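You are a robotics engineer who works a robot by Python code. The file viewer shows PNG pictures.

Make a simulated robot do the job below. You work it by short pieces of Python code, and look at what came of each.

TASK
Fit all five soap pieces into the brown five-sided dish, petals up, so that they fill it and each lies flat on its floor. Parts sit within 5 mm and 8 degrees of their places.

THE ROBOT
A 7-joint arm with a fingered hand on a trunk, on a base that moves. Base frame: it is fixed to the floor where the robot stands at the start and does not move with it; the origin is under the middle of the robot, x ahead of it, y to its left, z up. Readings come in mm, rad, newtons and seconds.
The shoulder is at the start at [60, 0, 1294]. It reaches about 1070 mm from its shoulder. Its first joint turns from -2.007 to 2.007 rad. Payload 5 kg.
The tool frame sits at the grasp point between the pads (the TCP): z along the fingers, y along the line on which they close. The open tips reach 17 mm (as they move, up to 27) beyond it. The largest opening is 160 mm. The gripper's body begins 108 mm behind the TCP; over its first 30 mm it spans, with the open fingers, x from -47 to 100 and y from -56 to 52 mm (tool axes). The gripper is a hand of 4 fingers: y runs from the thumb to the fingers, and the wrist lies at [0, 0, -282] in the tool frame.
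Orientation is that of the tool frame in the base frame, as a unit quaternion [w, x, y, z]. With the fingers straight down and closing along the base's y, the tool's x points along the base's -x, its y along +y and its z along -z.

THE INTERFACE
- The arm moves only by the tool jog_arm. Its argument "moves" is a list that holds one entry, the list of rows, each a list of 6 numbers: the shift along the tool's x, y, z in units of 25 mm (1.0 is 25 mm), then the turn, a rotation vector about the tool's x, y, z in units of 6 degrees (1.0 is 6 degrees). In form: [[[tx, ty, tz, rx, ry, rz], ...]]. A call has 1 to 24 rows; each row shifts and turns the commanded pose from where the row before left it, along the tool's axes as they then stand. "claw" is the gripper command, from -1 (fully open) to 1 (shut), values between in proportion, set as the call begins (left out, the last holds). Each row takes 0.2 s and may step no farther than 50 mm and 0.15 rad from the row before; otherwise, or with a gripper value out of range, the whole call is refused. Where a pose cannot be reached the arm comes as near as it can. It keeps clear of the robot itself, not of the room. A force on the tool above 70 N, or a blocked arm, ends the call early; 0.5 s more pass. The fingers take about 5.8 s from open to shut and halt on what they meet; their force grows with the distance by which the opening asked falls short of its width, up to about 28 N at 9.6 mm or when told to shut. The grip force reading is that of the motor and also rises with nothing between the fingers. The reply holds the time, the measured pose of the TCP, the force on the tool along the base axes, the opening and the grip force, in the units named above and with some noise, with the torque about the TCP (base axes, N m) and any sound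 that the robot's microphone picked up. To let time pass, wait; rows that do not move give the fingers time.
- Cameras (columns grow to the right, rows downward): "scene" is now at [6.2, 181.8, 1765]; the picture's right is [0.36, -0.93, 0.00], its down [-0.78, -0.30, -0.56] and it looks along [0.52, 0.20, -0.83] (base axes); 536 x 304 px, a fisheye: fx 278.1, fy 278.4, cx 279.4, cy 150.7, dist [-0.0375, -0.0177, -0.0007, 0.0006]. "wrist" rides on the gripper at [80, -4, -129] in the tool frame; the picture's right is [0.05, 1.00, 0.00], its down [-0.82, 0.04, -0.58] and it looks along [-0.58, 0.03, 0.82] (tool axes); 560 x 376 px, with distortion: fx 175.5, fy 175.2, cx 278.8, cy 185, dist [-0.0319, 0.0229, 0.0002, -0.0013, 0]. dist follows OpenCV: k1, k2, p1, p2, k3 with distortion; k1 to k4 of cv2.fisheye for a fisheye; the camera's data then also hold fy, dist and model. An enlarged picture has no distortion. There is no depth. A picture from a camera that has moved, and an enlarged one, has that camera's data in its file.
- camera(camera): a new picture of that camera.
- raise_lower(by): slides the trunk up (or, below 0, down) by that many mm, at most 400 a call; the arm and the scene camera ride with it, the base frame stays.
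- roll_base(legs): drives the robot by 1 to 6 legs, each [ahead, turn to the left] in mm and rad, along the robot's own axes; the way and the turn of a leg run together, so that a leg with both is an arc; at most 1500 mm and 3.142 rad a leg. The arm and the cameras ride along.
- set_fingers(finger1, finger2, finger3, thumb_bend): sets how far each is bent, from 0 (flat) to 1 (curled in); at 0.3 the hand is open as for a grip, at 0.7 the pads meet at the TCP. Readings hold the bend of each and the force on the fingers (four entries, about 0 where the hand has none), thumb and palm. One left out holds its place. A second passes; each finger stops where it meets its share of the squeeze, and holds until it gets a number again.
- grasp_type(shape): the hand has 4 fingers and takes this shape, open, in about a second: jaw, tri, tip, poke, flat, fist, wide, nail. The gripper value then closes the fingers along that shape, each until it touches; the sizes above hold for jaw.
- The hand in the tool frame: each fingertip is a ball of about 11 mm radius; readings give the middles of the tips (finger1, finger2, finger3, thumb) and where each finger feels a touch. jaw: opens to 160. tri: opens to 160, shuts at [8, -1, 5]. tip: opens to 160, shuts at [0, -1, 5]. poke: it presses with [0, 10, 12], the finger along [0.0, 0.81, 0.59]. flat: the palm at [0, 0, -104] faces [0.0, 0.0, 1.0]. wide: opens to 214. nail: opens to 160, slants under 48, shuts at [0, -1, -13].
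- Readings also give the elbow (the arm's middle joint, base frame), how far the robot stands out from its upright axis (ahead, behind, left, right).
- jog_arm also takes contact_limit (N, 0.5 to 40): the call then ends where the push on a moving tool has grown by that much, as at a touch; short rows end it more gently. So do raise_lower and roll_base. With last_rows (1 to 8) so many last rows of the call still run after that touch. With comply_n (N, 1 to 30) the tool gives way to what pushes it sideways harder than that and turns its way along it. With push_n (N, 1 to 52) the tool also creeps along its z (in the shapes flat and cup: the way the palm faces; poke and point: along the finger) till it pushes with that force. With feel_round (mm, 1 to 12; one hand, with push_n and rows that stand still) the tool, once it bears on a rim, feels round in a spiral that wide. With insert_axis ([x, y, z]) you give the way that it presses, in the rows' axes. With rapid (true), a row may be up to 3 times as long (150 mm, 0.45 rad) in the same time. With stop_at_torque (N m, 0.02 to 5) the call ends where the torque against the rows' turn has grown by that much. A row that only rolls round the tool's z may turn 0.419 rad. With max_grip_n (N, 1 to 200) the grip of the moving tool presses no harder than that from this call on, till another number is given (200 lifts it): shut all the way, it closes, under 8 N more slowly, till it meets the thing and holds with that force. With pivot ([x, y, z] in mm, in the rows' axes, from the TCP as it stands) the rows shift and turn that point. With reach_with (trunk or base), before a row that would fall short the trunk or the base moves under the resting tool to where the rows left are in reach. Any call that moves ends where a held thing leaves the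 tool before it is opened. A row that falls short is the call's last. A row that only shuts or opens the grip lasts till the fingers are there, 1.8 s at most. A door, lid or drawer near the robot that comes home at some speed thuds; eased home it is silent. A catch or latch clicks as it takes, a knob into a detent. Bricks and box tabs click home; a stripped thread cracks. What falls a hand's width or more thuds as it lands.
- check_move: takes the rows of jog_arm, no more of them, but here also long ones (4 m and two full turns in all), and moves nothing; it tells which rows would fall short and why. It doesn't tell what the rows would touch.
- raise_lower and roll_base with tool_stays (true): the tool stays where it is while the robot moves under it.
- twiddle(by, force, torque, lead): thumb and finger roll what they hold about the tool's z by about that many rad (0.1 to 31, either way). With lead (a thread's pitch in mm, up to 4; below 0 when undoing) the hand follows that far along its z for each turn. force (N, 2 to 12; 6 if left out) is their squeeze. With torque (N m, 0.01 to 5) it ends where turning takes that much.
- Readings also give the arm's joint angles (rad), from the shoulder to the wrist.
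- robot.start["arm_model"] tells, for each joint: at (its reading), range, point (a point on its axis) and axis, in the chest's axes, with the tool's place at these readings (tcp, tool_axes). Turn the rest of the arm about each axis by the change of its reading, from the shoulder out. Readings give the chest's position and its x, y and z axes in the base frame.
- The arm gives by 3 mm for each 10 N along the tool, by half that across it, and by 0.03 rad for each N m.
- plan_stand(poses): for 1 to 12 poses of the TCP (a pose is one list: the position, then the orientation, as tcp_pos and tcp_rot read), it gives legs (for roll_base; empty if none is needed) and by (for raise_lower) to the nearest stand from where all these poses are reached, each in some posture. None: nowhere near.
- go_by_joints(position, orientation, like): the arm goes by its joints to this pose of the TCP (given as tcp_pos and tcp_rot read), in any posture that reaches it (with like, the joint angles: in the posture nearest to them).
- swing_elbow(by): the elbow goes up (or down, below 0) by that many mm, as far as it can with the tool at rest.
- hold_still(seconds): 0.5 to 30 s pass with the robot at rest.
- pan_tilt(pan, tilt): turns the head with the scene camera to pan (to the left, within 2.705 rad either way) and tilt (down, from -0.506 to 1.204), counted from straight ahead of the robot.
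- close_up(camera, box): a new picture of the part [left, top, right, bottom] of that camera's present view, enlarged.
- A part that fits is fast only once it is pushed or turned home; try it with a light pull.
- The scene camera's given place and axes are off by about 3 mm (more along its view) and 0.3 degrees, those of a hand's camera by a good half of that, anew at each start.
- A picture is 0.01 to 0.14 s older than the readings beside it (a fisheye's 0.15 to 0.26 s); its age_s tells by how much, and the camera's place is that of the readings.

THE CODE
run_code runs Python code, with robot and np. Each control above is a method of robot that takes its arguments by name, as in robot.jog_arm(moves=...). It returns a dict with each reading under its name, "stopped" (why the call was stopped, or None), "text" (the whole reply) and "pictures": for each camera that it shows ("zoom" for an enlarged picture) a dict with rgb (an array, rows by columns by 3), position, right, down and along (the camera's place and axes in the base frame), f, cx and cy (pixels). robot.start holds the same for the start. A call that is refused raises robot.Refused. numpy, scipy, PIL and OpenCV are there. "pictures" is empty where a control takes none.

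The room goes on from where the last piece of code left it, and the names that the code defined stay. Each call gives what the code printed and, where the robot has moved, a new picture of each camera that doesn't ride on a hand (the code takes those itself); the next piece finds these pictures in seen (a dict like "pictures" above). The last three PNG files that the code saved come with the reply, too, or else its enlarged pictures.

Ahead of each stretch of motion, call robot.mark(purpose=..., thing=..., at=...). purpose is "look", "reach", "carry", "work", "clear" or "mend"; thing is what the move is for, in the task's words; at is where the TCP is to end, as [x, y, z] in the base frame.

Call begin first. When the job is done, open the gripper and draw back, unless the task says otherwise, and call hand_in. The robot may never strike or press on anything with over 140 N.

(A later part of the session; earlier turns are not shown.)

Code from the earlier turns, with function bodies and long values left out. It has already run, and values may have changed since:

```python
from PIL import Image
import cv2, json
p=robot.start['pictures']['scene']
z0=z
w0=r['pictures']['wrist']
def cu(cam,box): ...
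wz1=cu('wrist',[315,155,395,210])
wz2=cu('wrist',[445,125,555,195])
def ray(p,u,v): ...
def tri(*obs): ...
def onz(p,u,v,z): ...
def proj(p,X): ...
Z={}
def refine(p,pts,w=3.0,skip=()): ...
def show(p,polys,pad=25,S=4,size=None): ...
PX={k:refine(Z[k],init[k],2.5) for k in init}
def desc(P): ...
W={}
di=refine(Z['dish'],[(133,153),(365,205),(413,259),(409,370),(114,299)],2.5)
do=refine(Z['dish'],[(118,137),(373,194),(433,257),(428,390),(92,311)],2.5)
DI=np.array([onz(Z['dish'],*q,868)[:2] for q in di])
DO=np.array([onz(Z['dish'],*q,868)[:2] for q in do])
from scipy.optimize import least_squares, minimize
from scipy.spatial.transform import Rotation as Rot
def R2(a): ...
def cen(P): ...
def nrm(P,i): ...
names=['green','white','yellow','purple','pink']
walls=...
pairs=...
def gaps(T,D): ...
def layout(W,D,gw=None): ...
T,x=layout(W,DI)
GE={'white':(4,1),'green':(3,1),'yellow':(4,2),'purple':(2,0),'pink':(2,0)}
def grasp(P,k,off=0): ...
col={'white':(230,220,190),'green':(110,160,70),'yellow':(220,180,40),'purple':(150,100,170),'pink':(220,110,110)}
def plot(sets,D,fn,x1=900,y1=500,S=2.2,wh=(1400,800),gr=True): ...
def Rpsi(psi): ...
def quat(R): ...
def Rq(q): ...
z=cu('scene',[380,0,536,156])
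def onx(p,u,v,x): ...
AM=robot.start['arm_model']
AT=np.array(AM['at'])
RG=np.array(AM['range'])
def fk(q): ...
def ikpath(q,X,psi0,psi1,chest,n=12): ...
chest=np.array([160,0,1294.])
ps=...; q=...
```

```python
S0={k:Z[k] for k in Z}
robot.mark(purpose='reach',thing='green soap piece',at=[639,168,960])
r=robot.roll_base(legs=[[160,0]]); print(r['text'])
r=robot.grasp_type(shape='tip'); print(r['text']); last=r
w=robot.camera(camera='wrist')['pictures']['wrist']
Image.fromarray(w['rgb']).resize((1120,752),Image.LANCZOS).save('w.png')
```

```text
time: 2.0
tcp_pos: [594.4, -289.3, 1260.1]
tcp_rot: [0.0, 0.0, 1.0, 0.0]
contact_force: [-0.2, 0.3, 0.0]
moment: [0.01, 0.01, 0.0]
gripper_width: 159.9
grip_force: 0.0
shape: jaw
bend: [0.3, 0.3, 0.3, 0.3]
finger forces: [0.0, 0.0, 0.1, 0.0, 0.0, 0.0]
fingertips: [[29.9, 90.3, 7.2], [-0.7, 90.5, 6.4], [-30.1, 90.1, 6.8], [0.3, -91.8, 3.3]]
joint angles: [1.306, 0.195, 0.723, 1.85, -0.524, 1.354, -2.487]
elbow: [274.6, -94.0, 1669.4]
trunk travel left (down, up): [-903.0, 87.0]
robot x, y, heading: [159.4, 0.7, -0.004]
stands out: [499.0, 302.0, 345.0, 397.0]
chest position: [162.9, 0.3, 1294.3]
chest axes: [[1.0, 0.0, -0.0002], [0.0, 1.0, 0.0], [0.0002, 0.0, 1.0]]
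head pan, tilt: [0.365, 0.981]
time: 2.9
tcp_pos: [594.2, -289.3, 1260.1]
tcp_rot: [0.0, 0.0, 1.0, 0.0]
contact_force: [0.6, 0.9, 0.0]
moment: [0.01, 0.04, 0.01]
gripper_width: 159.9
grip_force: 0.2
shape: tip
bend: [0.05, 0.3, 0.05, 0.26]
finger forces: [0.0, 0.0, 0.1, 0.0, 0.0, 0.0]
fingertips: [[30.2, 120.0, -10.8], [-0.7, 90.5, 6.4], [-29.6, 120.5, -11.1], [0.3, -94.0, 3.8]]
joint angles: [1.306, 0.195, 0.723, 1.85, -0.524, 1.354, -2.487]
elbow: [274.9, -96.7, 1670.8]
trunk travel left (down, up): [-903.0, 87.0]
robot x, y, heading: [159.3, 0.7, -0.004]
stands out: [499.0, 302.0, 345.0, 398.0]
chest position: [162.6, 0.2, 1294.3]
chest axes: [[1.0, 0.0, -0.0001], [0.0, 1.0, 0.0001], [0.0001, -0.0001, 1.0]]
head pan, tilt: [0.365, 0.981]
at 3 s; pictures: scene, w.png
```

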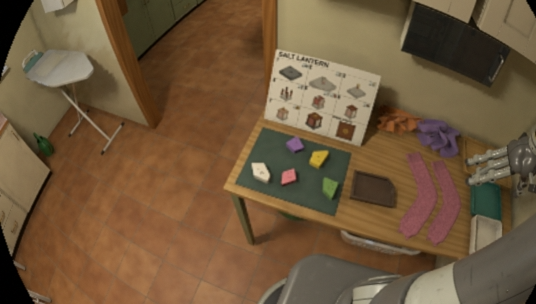

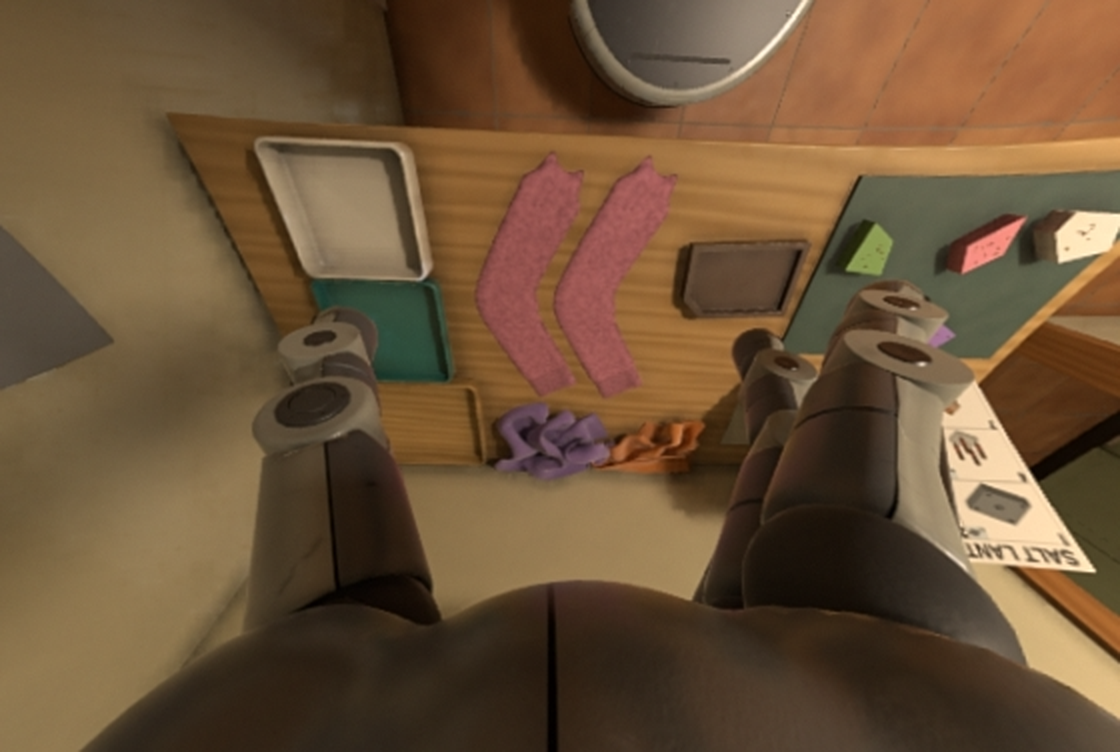

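```python
print({k:(v.tolist() if hasattr(v,'tolist') else v) for k,v in w.items() if k!='rgb'})
print({k:(v.tolist() if hasattr(v,'tolist') else v) for k,v in seen['scene'].items() if k!='rgb'})
for i in range(4):
    r=robot.camera(camera='wrist'); w=r['pictures']['wrist']; print(list(r.keys()),w['position'].tolist(),w['along'].tolist(),w['right'].tolist())
def box_of(p,X,pad=4):
    uv=proj(p,X); h,wd=p['rgb'].shape[:2]
    return [int(max(0,uv[:,0].min()-pad)),int(max(0,uv[:,1].min()-pad)),int(min(wd,uv[:,0].max()+pad)),int(min(h,uv[:,1].max()+pad))]
def P3(P,z): return np.c_[P,np.full(len(P),z)]
sc=seen['scene']
S1={}
S1['a']=cu('scene',box_of(sc,P3(np.vstack([W['white'],W['pink']]),875)))
S1['b']=cu('scene',box_of(sc,P3(np.vstack([W['purple'],W['yellow']]),875)))
S1['c']=cu('scene',box_of(sc,P3(W['green'],875)))
S1['d']=cu('scene',box_of(sc,P3(DO,865)))
W1={}
W1['d']=cu('wrist',box_of(w,P3(DO,865)))
W1['c']=cu('wrist',box_of(w,P3(W['green'],875)))
W1['a']=cu('wrist',box_of(w,P3(np.vstack([W['white'],W['pink']]),875)))
ims=[]
for p_ in (S1['c'],S1['d'],W1['c'],W1['d']):
    im=p_['rgb'].copy()
    for P in [P3(W[k],883) for k in W]+[P3(DI,868),P3(DO,868)]:
        cv2.polylines(im,[(proj(p_,P)*16).astype(np.int32)],True,(0,255,255),1,cv2.LINE_AA,4)
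    ims.append(im)
Image.fromarray(np.hstack(ims[:2])).save('a.png');Image.fromarray(np.hstack(ims[2:])).save('b.png')
```

```text
{'position': [513.3, -293.3, 1390.1], 'right': [-0.0501, 0.9988, 0.0004], 'down': [0.8151, 0.0407, 0.578], 'along': [0.5772, 0.0293, -0.8161], 'f': 175.5, 'cx': 278.8, 'cy': 185.0, 'fy': 175.2, 'dist': [-0.0319, 0.0229, 0.0002, -0.0013, 0.0], 'model': 'radial', 'age_s': 0.025}
{'position': [169.2, 181.7, 1765.0], 'right': [0.3565, -0.9343, -0.0001], 'down': [-0.7766, -0.2963, -0.556], 'along': [0.5194, 0.1983, -0.8312], 'f': 278.1, 'cx': 279.4, 'cy': 150.7, 'fy': 278.4, 'dist': [-0.0375, -0.0177, -0.0007, 0.0006], 'model': 'fisheye', 'age_s': 0.179}
['stopped', 'text', 'taken', 'pictures'] [513.3, -293.3, 1390.1] [0.5772, 0.0293, -0.8161] [-0.0501, 0.9988, 0.0004]
['stopped', 'text', 'taken', 'pictures'] [513.3, -293.3, 1390.1] [0.5772, 0.0293, -0.8161] [-0.0501, 0.9988, 0.0004]
['stopped', 'text', 'taken', 'pictures'] [513.3, -293.3, 1390.1] [0.5772, 0.0293, -0.8161] [-0.0501, 0.9988, 0.0004]
['stopped', 'text', 'taken', 'pictures'] [513.3, -293.3, 1390.1] [0.5772, 0.0293, -0.8161] [-0.0501, 0.9988, 0.0004]
at 3 s; pictures: a.png, b.png
```

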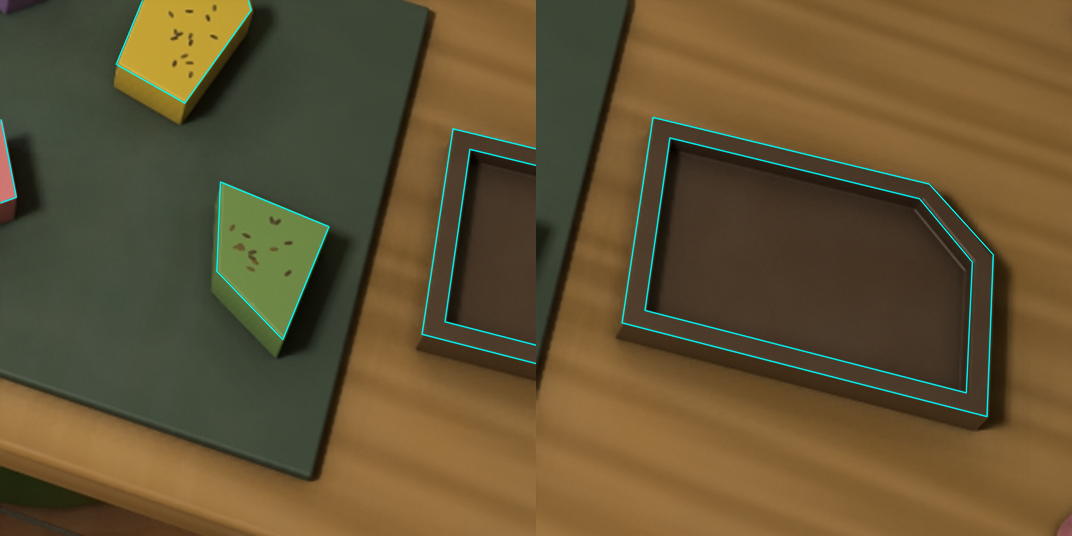

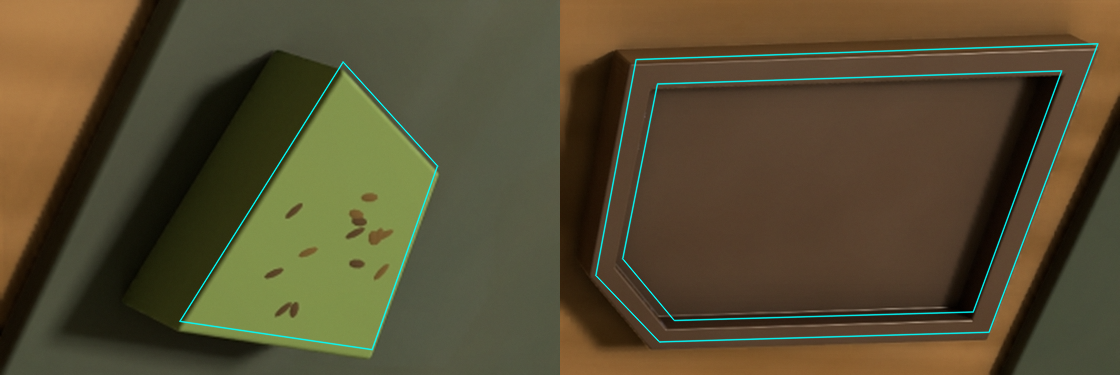

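```python
def pose(r=None):
    r=r or last; return np.array(r['tcp_pos']),Rq(r['tcp_rot'])
def psi_of(R): return np.degrees(np.arctan2(R[1,1],R[0,1]))
def rows_of(path,p0,R0):
    rows=[]
    for p1,R1 in path:
        rows.append([*map(float,R0.T@(np.array(p1)-p0)/25),*map(float,np.degrees(Rot.from_matrix(R0.T@R1).as_rotvec())/6)]); p0,R0=np.array(p1,float),R1
    return rows
def make_path(wps,step=40,rstep=8.0):
    # wps: (x,y,z,psi), from the present pose; even steps along the polyline
    p0,R0=pose(); A=np.array([[*p0,psi_of(R0)]]+[list(w_) for w_ in wps],float)
    d=np.diff(A,axis=0); c=np.r_[0,np.cumsum(np.maximum(np.linalg.norm(d[:,:3],axis=1)/step,np.abs(d[:,3])/rstep))]
    n=max(1,int(np.ceil(c[-1]))); s=np.linspace(0,c[-1],n+1)[1:]
    Q=np.stack([np.interp(s,c,A[:,i]) for i in range(4)],1)
    return [(q[:3],Rpsi(q[3])) for q in Q]
LOG=[]
def brief(r):
    p_,R=pose(r); print('t',r['time'],'stop',r['stopped'],'tcp',p_,'psi %.2f'%psi_of(R),'tilt',np.degrees(R[:2,2]).round(2).tolist(),'F',r['contact_force'],'w',r['gripper_width'],'gf',r['grip_force'],'ff',r['finger forces'],'\n   tips',r['fingertips'],'q',r['joint angles'])
def jog(rows,**kw):
    global last
    last=robot.jog_arm(moves=[rows],**kw); LOG.append({k:v for k,v in last.items() if k!='pictures'}); brief(last); return last
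def go(wps,step=40,rstep=8.0,**kw): return jog(rows_of(make_path(wps,step,rstep),*pose()),**kw)
def claw(wd): return float(1-wd/80)
def wpic(fn='w.png'):
    w=robot.camera(camera='wrist')['pictures']['wrist']; p_,R=pose()
    print('cam in tool',(R.T@(w['position']-p_)).round(2).tolist(),(R.T@w['along']).round(4).tolist(),(R.T@w['right']).round(4).tolist())
    if fn: Image.fromarray(w['rgb']).resize((1120,752),Image.LANCZOS).save(fn)
    return w
rows=rows_of(make_path([(625,-10,1065,-20)]),*pose())
print(robot.check_move(moves=[rows])['text'])
robot.mark(purpose='reach',thing='green soap piece',at=[639,168,950])
go([(625,-10,1065,-20)],claw=claw(72))
print(list(last['pictures']))
w=wpic()
W2={'d':cu('wrist',box_of(w,P3(DO,865),8))}
```

```text
every row is in reach
fingertips at the last pose, as now bent (base frame): [[749.0, -23.0, 1077.0], [711.0, -41.0, 1059.0], [729.0, -79.0, 1077.0], [539.0, 22.0, 1062.0]]
t 6.2 stop None tcp [ 627.5  -10.1 1064.6] psi -20.36 tilt [-0.19, -0.13] F [0.5, -0.2, 0.3] w 71.5 gf 0.1 ff [0.0, 0.0, 0.1, 0.1, 0.1, 0.0] 
   tips [[29.6, 124.4, -14.3], [-1.0, 45.7, 6.0], [-29.1, 124.2, -15.1], [0.8, -48.2, 4.1]] q [0.508, 0.347, 0.534, 2.246, -0.494, 0.719, 0.422]
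[]
cam in tool [79.78, -6.92, -130.55] [-0.5775, 0.0285, 0.8158] [0.0534, 0.9986, 0.0029]
at 6 s; pictures: scene, w.png
```

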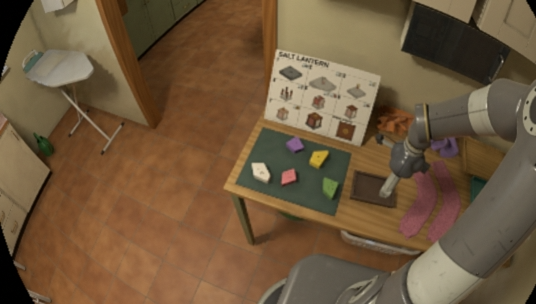

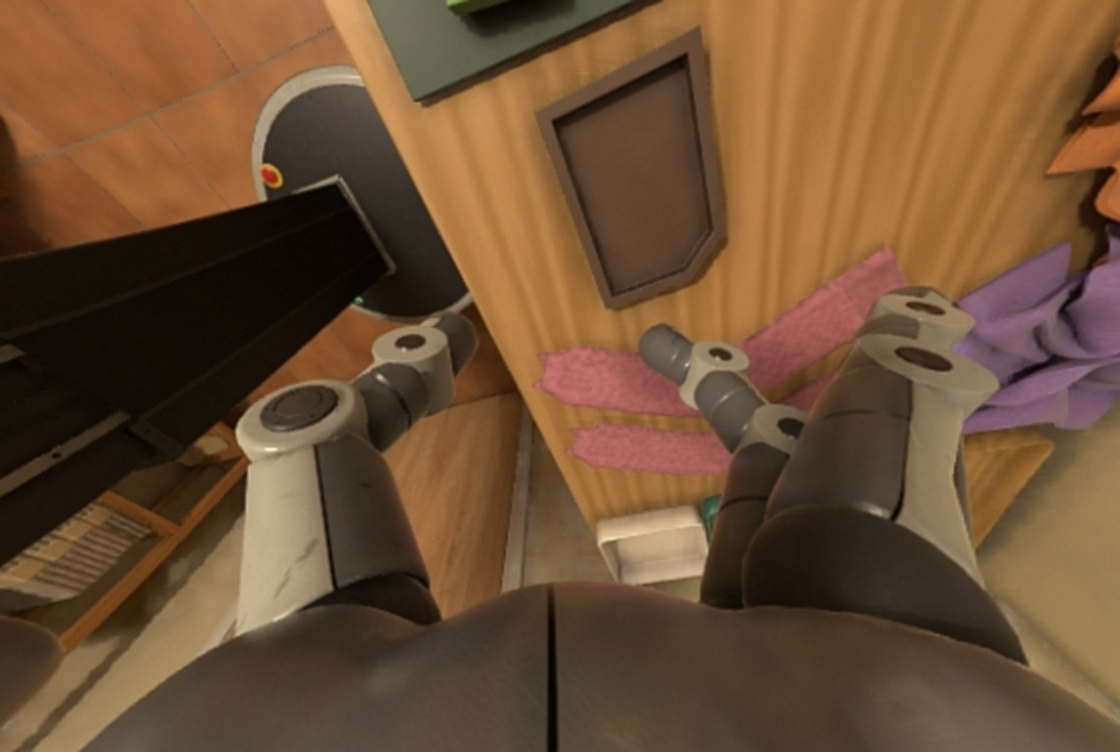

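```python
W2['tcp']=pose()
for i in range(5):
    X=P3(np.array([DI[i],DO[i]]),866); W2[i]=cu('wrist',box_of(w,X,25))
go([(640,168,965,-80),(640,168,928,-85.7)],step=35)
w=wpic()
W3={'c':cu('wrist',box_of(w,P3(W['green'],875),12)),'tcp':pose()}
Image.fromarray(np.hstack([W2['d']['rgb'],W3['c']['rgb']])).save('a.png')
```

```text
t 8.4 stop None tcp [638.2 167.4 930.1] psi -85.30 tilt [0.35, -0.1] F [0.0, 0.1, -0.5] w 71.6 gf 0.1 ff [0.0, 0.0, 0.0, 0.0, 0.1, 0.0] 
   tips [[29.6, 124.4, -14.3], [-1.0, 45.7, 6.0], [-29.1, 124.2, -15.1], [0.8, -48.2, 4.1]] q [-0.269, 0.689, 0.131, 2.11, -0.354, 0.407, 1.995]
cam in tool [79.09, -4.1, -129.84] [-0.5762, 0.028, 0.8168] [0.0484, 0.9988, -0.0002]
at 8 s; pictures: scene, w.png, a.png
```

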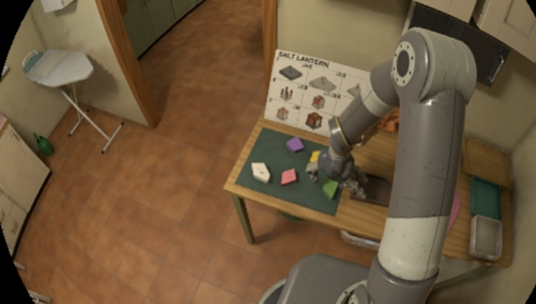

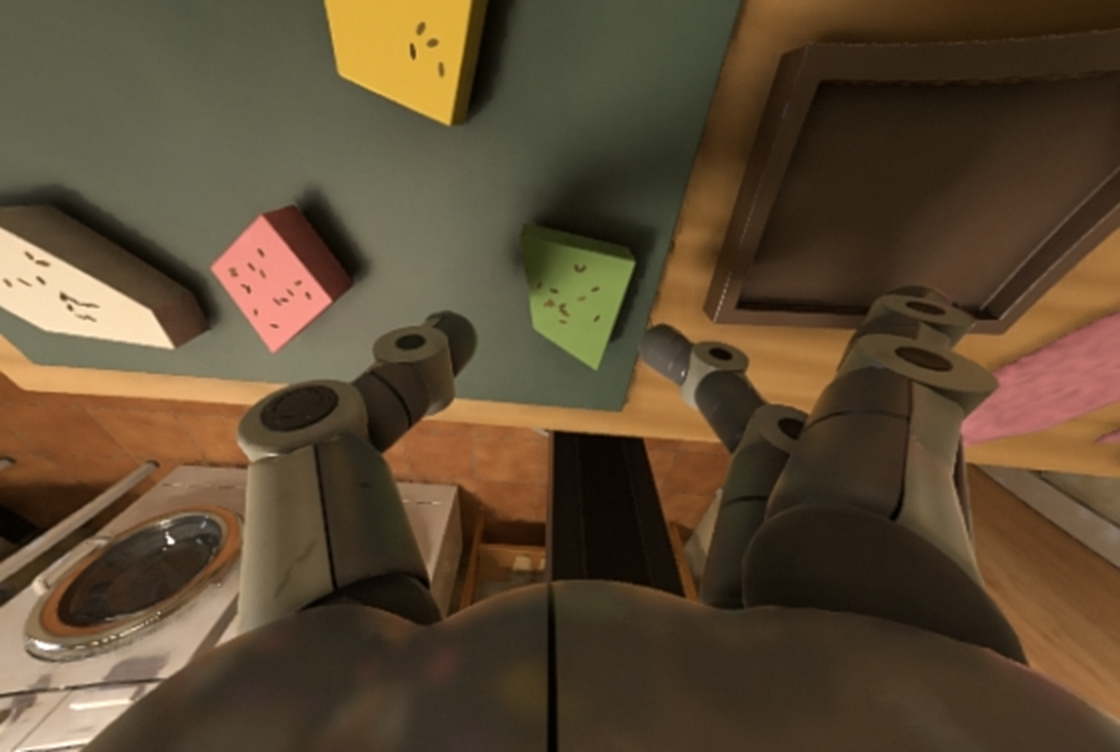

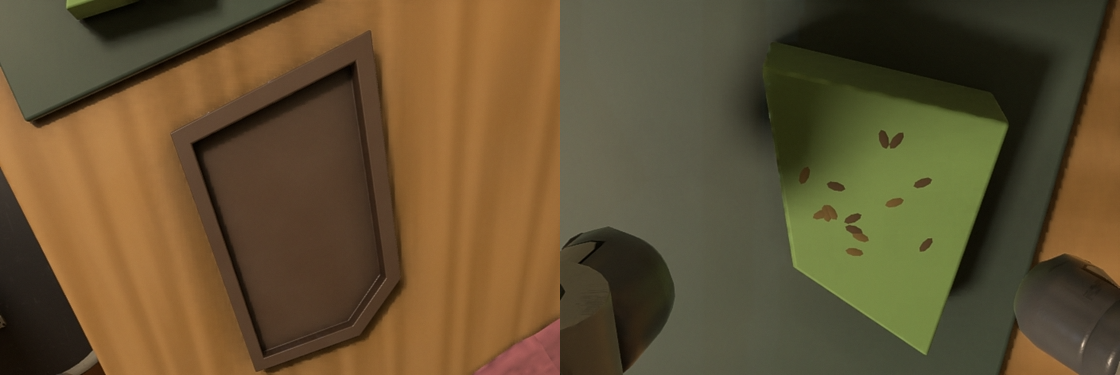

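```python
W3['p']=cu('wrist',box_of(w,P3(W['pink'],875),10))
W3['w']=cu('wrist',box_of(w,P3(W['white'],875),8))
W3['d']=cu('wrist',box_of(w,P3(DO,865),4))
W3['d0']=cu('wrist',box_of(w,P3(np.array([DI[0],DO[0]]),866),25))
W3['d4']=cu('wrist',box_of(w,P3(np.array([DI[4],DO[4]]),866),25))
W3['y']=cu('wrist',[150,0,255,70])
W3['t']=cu('wrist',[180,140,273,202]); W3['f']=cu('wrist',[290,145,383,207])
def overlay(p_,polys,c=(0,255,255),S=1):
    im=p_['rgb'].copy()
    if S!=1: im=cv2.resize(im,None,fx=S,fy=S,interpolation=cv2.INTER_CUBIC)
    for P in polys:
        if ((P-p_['position'])@p_['along']).min()<5: continue
        uv=np.clip((proj(p_,P)+.5)*S-.5,-3e4,3e4)
        cv2.polylines(im,[(uv*16).astype(np.int32)],len(P)>2,c,1,cv2.LINE_AA,4)
    return im
def tile(ims,n,fn):
    h=max(i.shape[0] for i in ims);wd=max(i.shape[1] for i in ims);m=-(-len(ims)//n)
    o=np.zeros((m*h,n*wd,3),np.uint8)
    for j,i in enumerate(ims): o[j//n*h:j//n*h+i.shape[0],j%n*wd:j%n*wd+i.shape[1]]=i
    Image.fromarray(o).save(fn)
pl=[P3(W[k],883) for k in W]+[P3(DI,868),P3(DO,868)]
tile([overlay(W3[k],pl) for k in ['c','p','w','d','d0','d4','y','t','f']],3,'a.png')
tile([overlay(W2[k],pl) for k in ['d',0,1,2,3,4]],3,'b.png')
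```

```text
at 8 s; pictures: a.png, b.png
```

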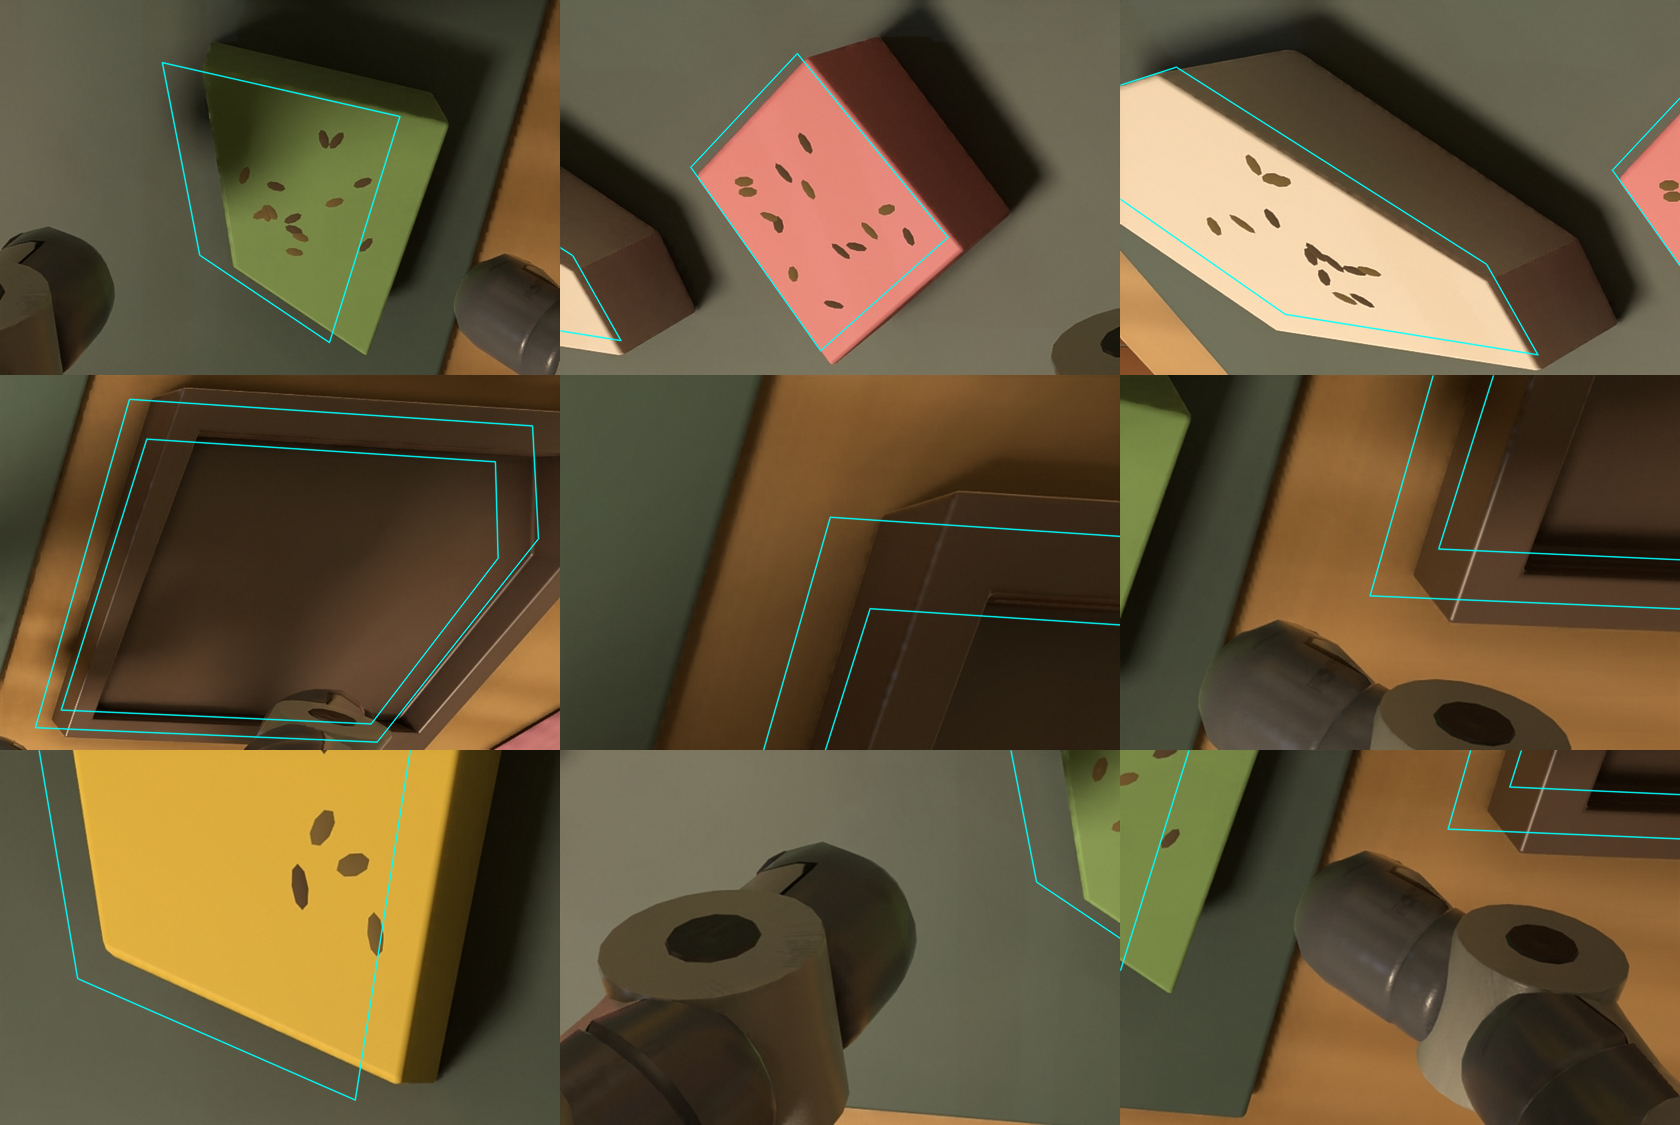

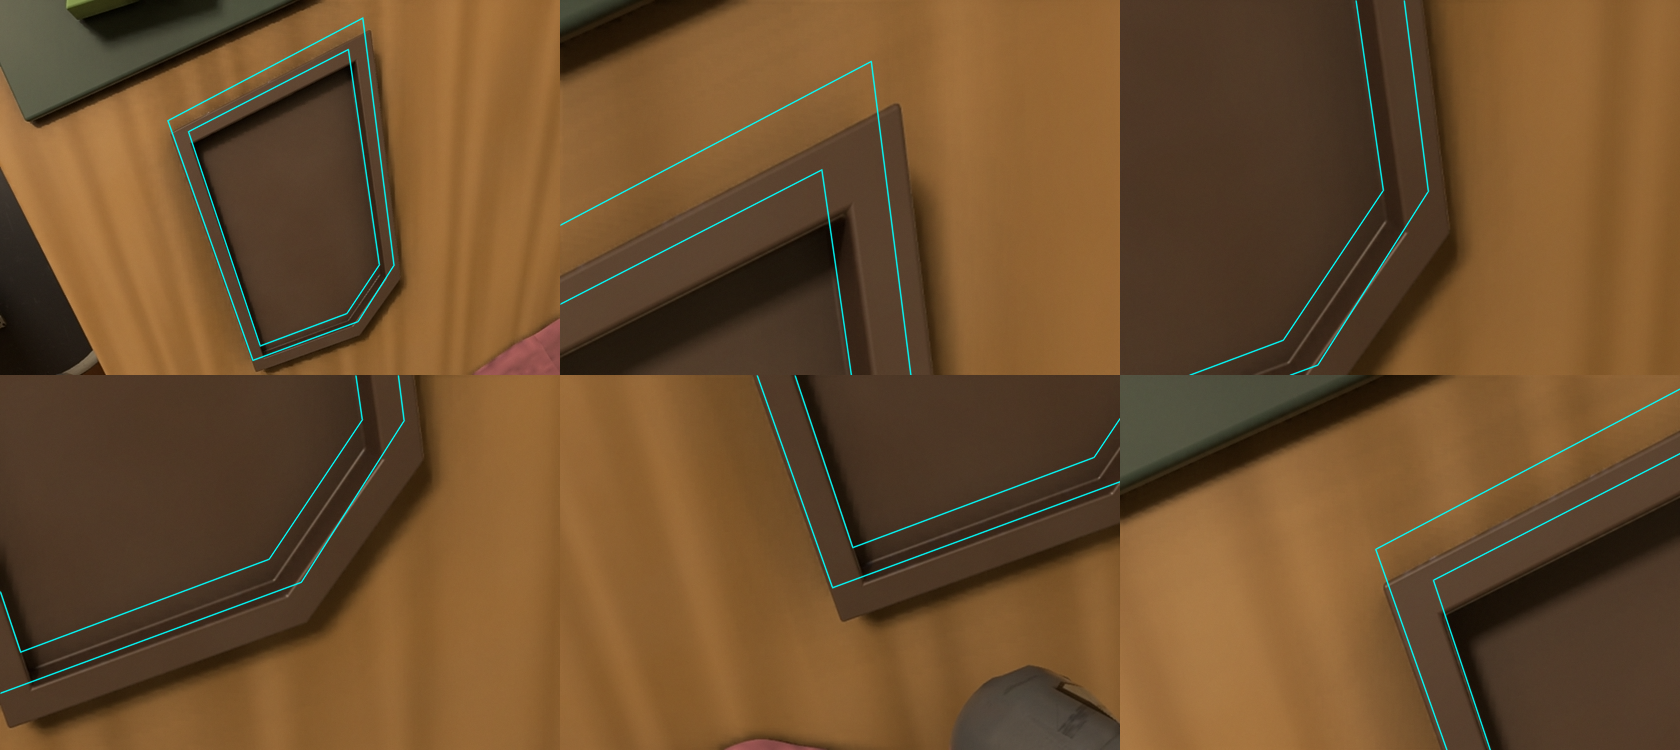

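```python
OBS=[] # (picture, object, vertex, level, u, v)
def add(p_,k,d,lev='t'):
    for i,uv in d.items(): OBS.append((p_,k,i,lev,*uv))
add(W3['c'],'green',{0:(203,72),1:(448,124),2:(366,355),3:(233,266)}); add(W3['c'],'green',{0:(211,41),1:(433,93)},'b')
add(W3['p'],'pink',{0:(138,176),1:(247,58),2:(403,251),3:(272,364)}); add(W3['p'],'pink',{1:(319,37),2:(450,212)},'b')
add(W3['w'],'white',{1:(38,75),2:(371,279),3:(422,369),4:(156,330)}); add(W3['w'],'white',{1:(173,49),2:(456,237),3:(497,323)},'b')
add(W3['d0'],'DO',{0:(399,116)}); add(W3['d0'],'DI',{0:(430,218)}); add(W3['d0'],'DO',{0:(323,141)},'b')
add(W3['d4'],'DO',{4:(331,247)}); add(W3['d4'],'DI',{4:(402,199)}); add(W3['d4'],'DO',{4:(293,200)},'b')
add(W3['d'],'DI',{3:(416,358),2:(535,181)})
add(W3['y'],'yellow',{4:(104,200),3:(401,334)}); add(W3['y'],'yellow',{3:(437,331)},'b')
for i,(a,b) in enumerate([((339,102),(291,205)),((330,231),(285,234)),((306,247),(288,222)),((282,247),(304,209)),((264,213),(323,239))]):
    add(W2[i],'DO',{i:a}); add(W2[i],'DI',{i:b})
add(W1['c'],'green',{0:(370,357),1:(181,331),2:(342,69),3:(439,173)}); add(W1['c'],'green',{1:(122,301),2:(277,50)},'b')
add(W1['d'],'DO',{3:(72,65),4:(535,49),0:(426,338),1:(95,348),2:(32,281)})
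add(wz2,'white',{0:(293,277),1:(212,294),2:(193,239),3:(222,205),4:(303,215)}); add(wz1,'DO',{3:(134,112),2:(111,246),1:(160,293)})
for k in PX: add(S0[k],k,dict(enumerate(PX[k])))
add(S0['dish'],'DO',dict(enumerate(do))); add(S0['dish'],'DI',{i:di[i] for i in (0,3,4)})
for k,s in [('white','a'),('pink','a'),('purple','b'),('yellow','b'),('green','c')]:
    add(S1[s],k,dict(enumerate(refine(S1[s],proj(S1[s],P3(W[k],883)),2.5))))
add(S1['d'],'DO',dict(enumerate(refine(S1['d'],proj(S1['d'],P3(DO,868)),2.5))))
objs=names+['DI','DO']; G0={**W,'DI':DI,'DO':DO}
def is_scene(p_): return p_['position'][2]>1600
def vkey(p_): return tuple(np.round(p_['position'],1))
def corr(p_,c,e=None):
    R=np.stack([p_['right'],p_['down'],p_['along']],1); U,_,Vt=np.linalg.svd(R); R=U@Vt
    pos=p_['position']+R@c[:3]; R=R@Rot.from_rotvec(np.radians(c[3:6])).as_matrix()
    if e is not None: pos=pos+e[:3]; R=Rot.from_rotvec(np.radians(e[3:])).as_matrix()@R
    return {**p_,'position':pos,'right':R[:,0],'down':R[:,1],'along':R[:,2]}
def BA(sp=0.3,sr=0.03):
    views=sorted({vkey(o[0]) for o in OBS}); pics={id(o[0]):o[0] for o in OBS}
    def unpack(x):
        d={'cs':x[:6],'cw':x[6:12],'zt':x[12],'zb':x[13],'zr':x[14],'z0':x[15]};j=16
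        for k in objs: n=G0[k].size; d[k]=x[j:j+n].reshape(-1,2); j+=n
        d['e']={v:x[j+6*i:j+6*i+6] for i,v in enumerate(views)}; return d
    x0=np.r_[np.zeros(12),883,859,868,853,np.concatenate([G0[k].ravel() for k in objs]),np.zeros(6*len(views))]
    def f(x):
        d=unpack(x); C={i:corr(p_,d['cs'] if is_scene(p_) else d['cw'],d['e'][vkey(p_)]) for i,p_ in pics.items()}; r=[]
        for p_,k,i,lev,u,v in OBS:
            zz=(d['zr'] if lev=='t' else d['z0']) if k[0]=='D' else (d['zt'] if lev=='t' else d['zb'])
            r.append((proj(C[id(p_)],[*d[k][i],zz])[0]-[u,v])/(0.6 if is_scene(p_) else 1.5))
        r.append(d['cs']/[3,3,5,.3,.3,.3]); r.append(d['cw']/[2,2,3,.2,.2,.2])
        for v in views: r.append(d['e'][v]/([sp]*3+[sr]*3))
        return np.concatenate(r)
    s=least_squares(f,x0,loss='soft_l1',f_scale=2); d=unpack(s.x); n=2*len(OBS)
    print('rms',np.sqrt(np.mean(s.fun[:n]**2)),'cost',s.cost); d['sd']=np.sqrt(np.diag(np.linalg.inv(s.jac.T@s.jac))); d['res']=s.fun[:n].reshape(-1,2)
    return d
np.set_printoptions(precision=2)
for sp,sr in ((0.1,0.01),(1,0.15)):
    B=BA(sp,sr); print('cs',B['cs'],'cw',B['cw'],B['zt'],B['zb'],B['zr'],B['z0']); print(B['sd'][:18])
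    for v,e in B['e'].items(): print(np.array(v),e)
    print(B['DI'].tolist(),grasp(B['green'],'green'))
```

```text
rms 1.6409372562263271 cost 130.99718207510384
cs [ 5.61  1.07 -1.37  0.29  0.31 -0.03] cw [ 0.22  1.6   0.84 -0.01 -0.1   0.1 ] 894.6134262612704 871.9553341604285 881.8978130822236 863.5978399286319
[1.92 1.93 2.23 0.09 0.1  0.05 0.44 1.36 1.92 0.07 0.04 0.05 2.35 2.36 2.35 2.38 0.4  0.37]
[   6.2  181.8 1765. ] [ 0.05 -0.    0.04  0.   -0.01 -0.  ]
[ 169.2  181.7 1765. ] [-0.05 -0.   -0.04 -0.    0.01  0.  ]
[ 349.9 -293.1 1390.8] [ 0.06 -0.03 -0.01 -0.   -0.01 -0.01]
[ 513.3 -293.3 1390.1] [-0.15 -0.   -0.01  0.    0.01  0.01]
[ 649.2   67.4 1194.9] [ 0.15 -0.06 -0.01 -0.   -0.01 -0.  ]
[ 715.9  178.2 1060.4] [-0.06  0.11  0.03  0.    0.01 -0.  ]
[[742.5962050608033, 76.74590684518938], [752.3573174492583, -47.89967507065984], [726.3428652183438, -75.43835395075894], [655.926550225695, -81.64223248069644], [643.8931263270521, 68.52578516522856]] {'mid': array([640.64, 158.89]), 'psi': np.float64(-85.99320418245865), 'w': np.float64(46.19776209382914), 'A': array([638.25, 192.9 ]), 'B': array([643.02, 124.87]), 'a': array([640.76, 182.19]), 'b': array([644.01, 135.83])}
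rms 1.5365222570181256 cost 100.86663268359352
cs [ 3.22 -0.58 -1.08  0.16  0.33 -0.1 ] cw [-0.83 -0.25  0.33 -0.26  0.03  0.06] 894.5406159236703 871.8034536602873 881.5117736508566 863.0308489377618
[2.54 2.22 3.13 0.14 0.16 0.15 1.03 1.53 1.99 0.14 0.11 0.13 2.56 2.6  2.58 2.62 1.09 1.16]
[   6.2  181.8 1765. ] [ 0.22 -0.28  0.28 -0.01 -0.04 -0.02]
[ 169.2  181.7 1765. ] [-0.08 -0.   -0.21 -0.04 -0.02  0.  ]
[ 349.9 -293.1 1390.8] [ 0.34  0.44 -0.34 -0.08  0.   -0.01]
[ 513.3 -293.3 1390.1] [-0.62 -0.61  0.57  0.04  0.07 -0.04]
[ 649.2   67.4 1194.9] [ 0.51 -0.09 -0.41  0.01 -0.06 -0.03]
[ 715.9  178.2 1060.4] [-0.38  0.54  0.12 -0.04  0.33  0.07]
[[742.4917021736857, 77.84061971075369], [752.7152496808844, -47.02320390431866], [726.7487106390731, -74.63558962697661], [656.281362762882, -81.06294958681508], [643.8102330480444, 69.23724324639291]] {'mid': array([640.1 , 159.85]), 'psi': np.float64(-85.89731956568585), 'w': np.float64(46.25074451259985), 'A': array([637.66, 193.89]), 'B': array([642.55, 125.81]), 'a': array([640.19, 183.18]), 'b': array([643.52, 136.77])}
at 8 s; pictures: none, as the robot has not moved
```

```python
B=BA(0.5,0.08); print('cs',B['cs'],'cw',B['cw'],B['zt'],B['zb'],B['zr'],B['z0'])
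for o,r_ in zip(OBS,B['res']):
    if np.abs(r_).max()>2.5: print(np.array(vkey(o[0])),o[1:4],r_)
CT=np.array([80,-4,-129.]); 
RC=Rq([0,0,1,0]).T@np.stack([W1['d']['right'],W1['d']['down'],W1['d']['along']],1); U,_,Vt=np.linalg.svd(RC); RC=U@Vt
def tool_from_cam(p_):
    R=np.stack([p_['right'],p_['down'],p_['along']],1)@RC.T; return p_['position']-R@CT,R
def ball(p_,c,r=11):
    d=c-p_['position']; L=np.linalg.norm(d); d=d/L; a=np.cross(d,[0,1,0.3]); a/=np.linalg.norm(a); b=np.cross(d,a); t=np.linspace(0,2*np.pi,40)[:,None]
    return c+r*L/np.sqrt(L*L-r*r)*(np.cos(t)*a+np.sin(t)*b)
def cp(p_): return corr(p_,B['cs'] if is_scene(p_) else B['cw'],B['e'].get(vkey(p_)))
pl=[P3(B[k],B['zt']) for k in names]+[P3(B[k],B['zb']) for k in names]+[P3(B['DI'],B['zr']),P3(B['DO'],B['zr'])]
pt,Rt=tool_from_cam(W3['t']); print(pt,psi_of(Rt),np.degrees(Rt[:2,2]))
tips=[pt+Rt@np.array(t) for t in last['fingertips']]
tile([overlay(cp(W3[k]),pl) for k in ['c','p','w','d','d0','d4','y']]+[overlay(corr(W3[k],B['cw']),[ball(W3[k],t) for t in tips]) for k in 'tf'],3,'a.png')
tile([overlay(cp(W2[k]),pl) for k in [0,1,2,3,4]]+[overlay(cp(W1['d']),pl)],3,'b.png')
z=cu('scene',[300,150,380,210]); Image.fromarray(overlay(cp(z),[ball(z,t) for t in tips],S=2)).save('c.png')
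```

```text
rms 1.5641259221962271 cost 106.49366190861343
cs [ 3.97 -0.77 -0.67  0.18  0.36 -0.09] cw [-0.52 -0.06  0.42 -0.26 -0.    0.08] 894.6862730589197 871.9686153770724 881.7599627463402 863.3014146043147
[ 715.9  178.2 1060.4] ('green', 0, 't') [-0.16 -3.11]
[ 715.9  178.2 1060.4] ('DI', 2, 't') [20.37  1.54]
[   6.2  181.8 1765. ] ('DO', 2, 't') [-0.57  5.89]
[637.43 167.62 930.84] -85.39719907788985 [ 0.42 -0.07]
at 8 s; pictures: a.png, b.png, c.png
```

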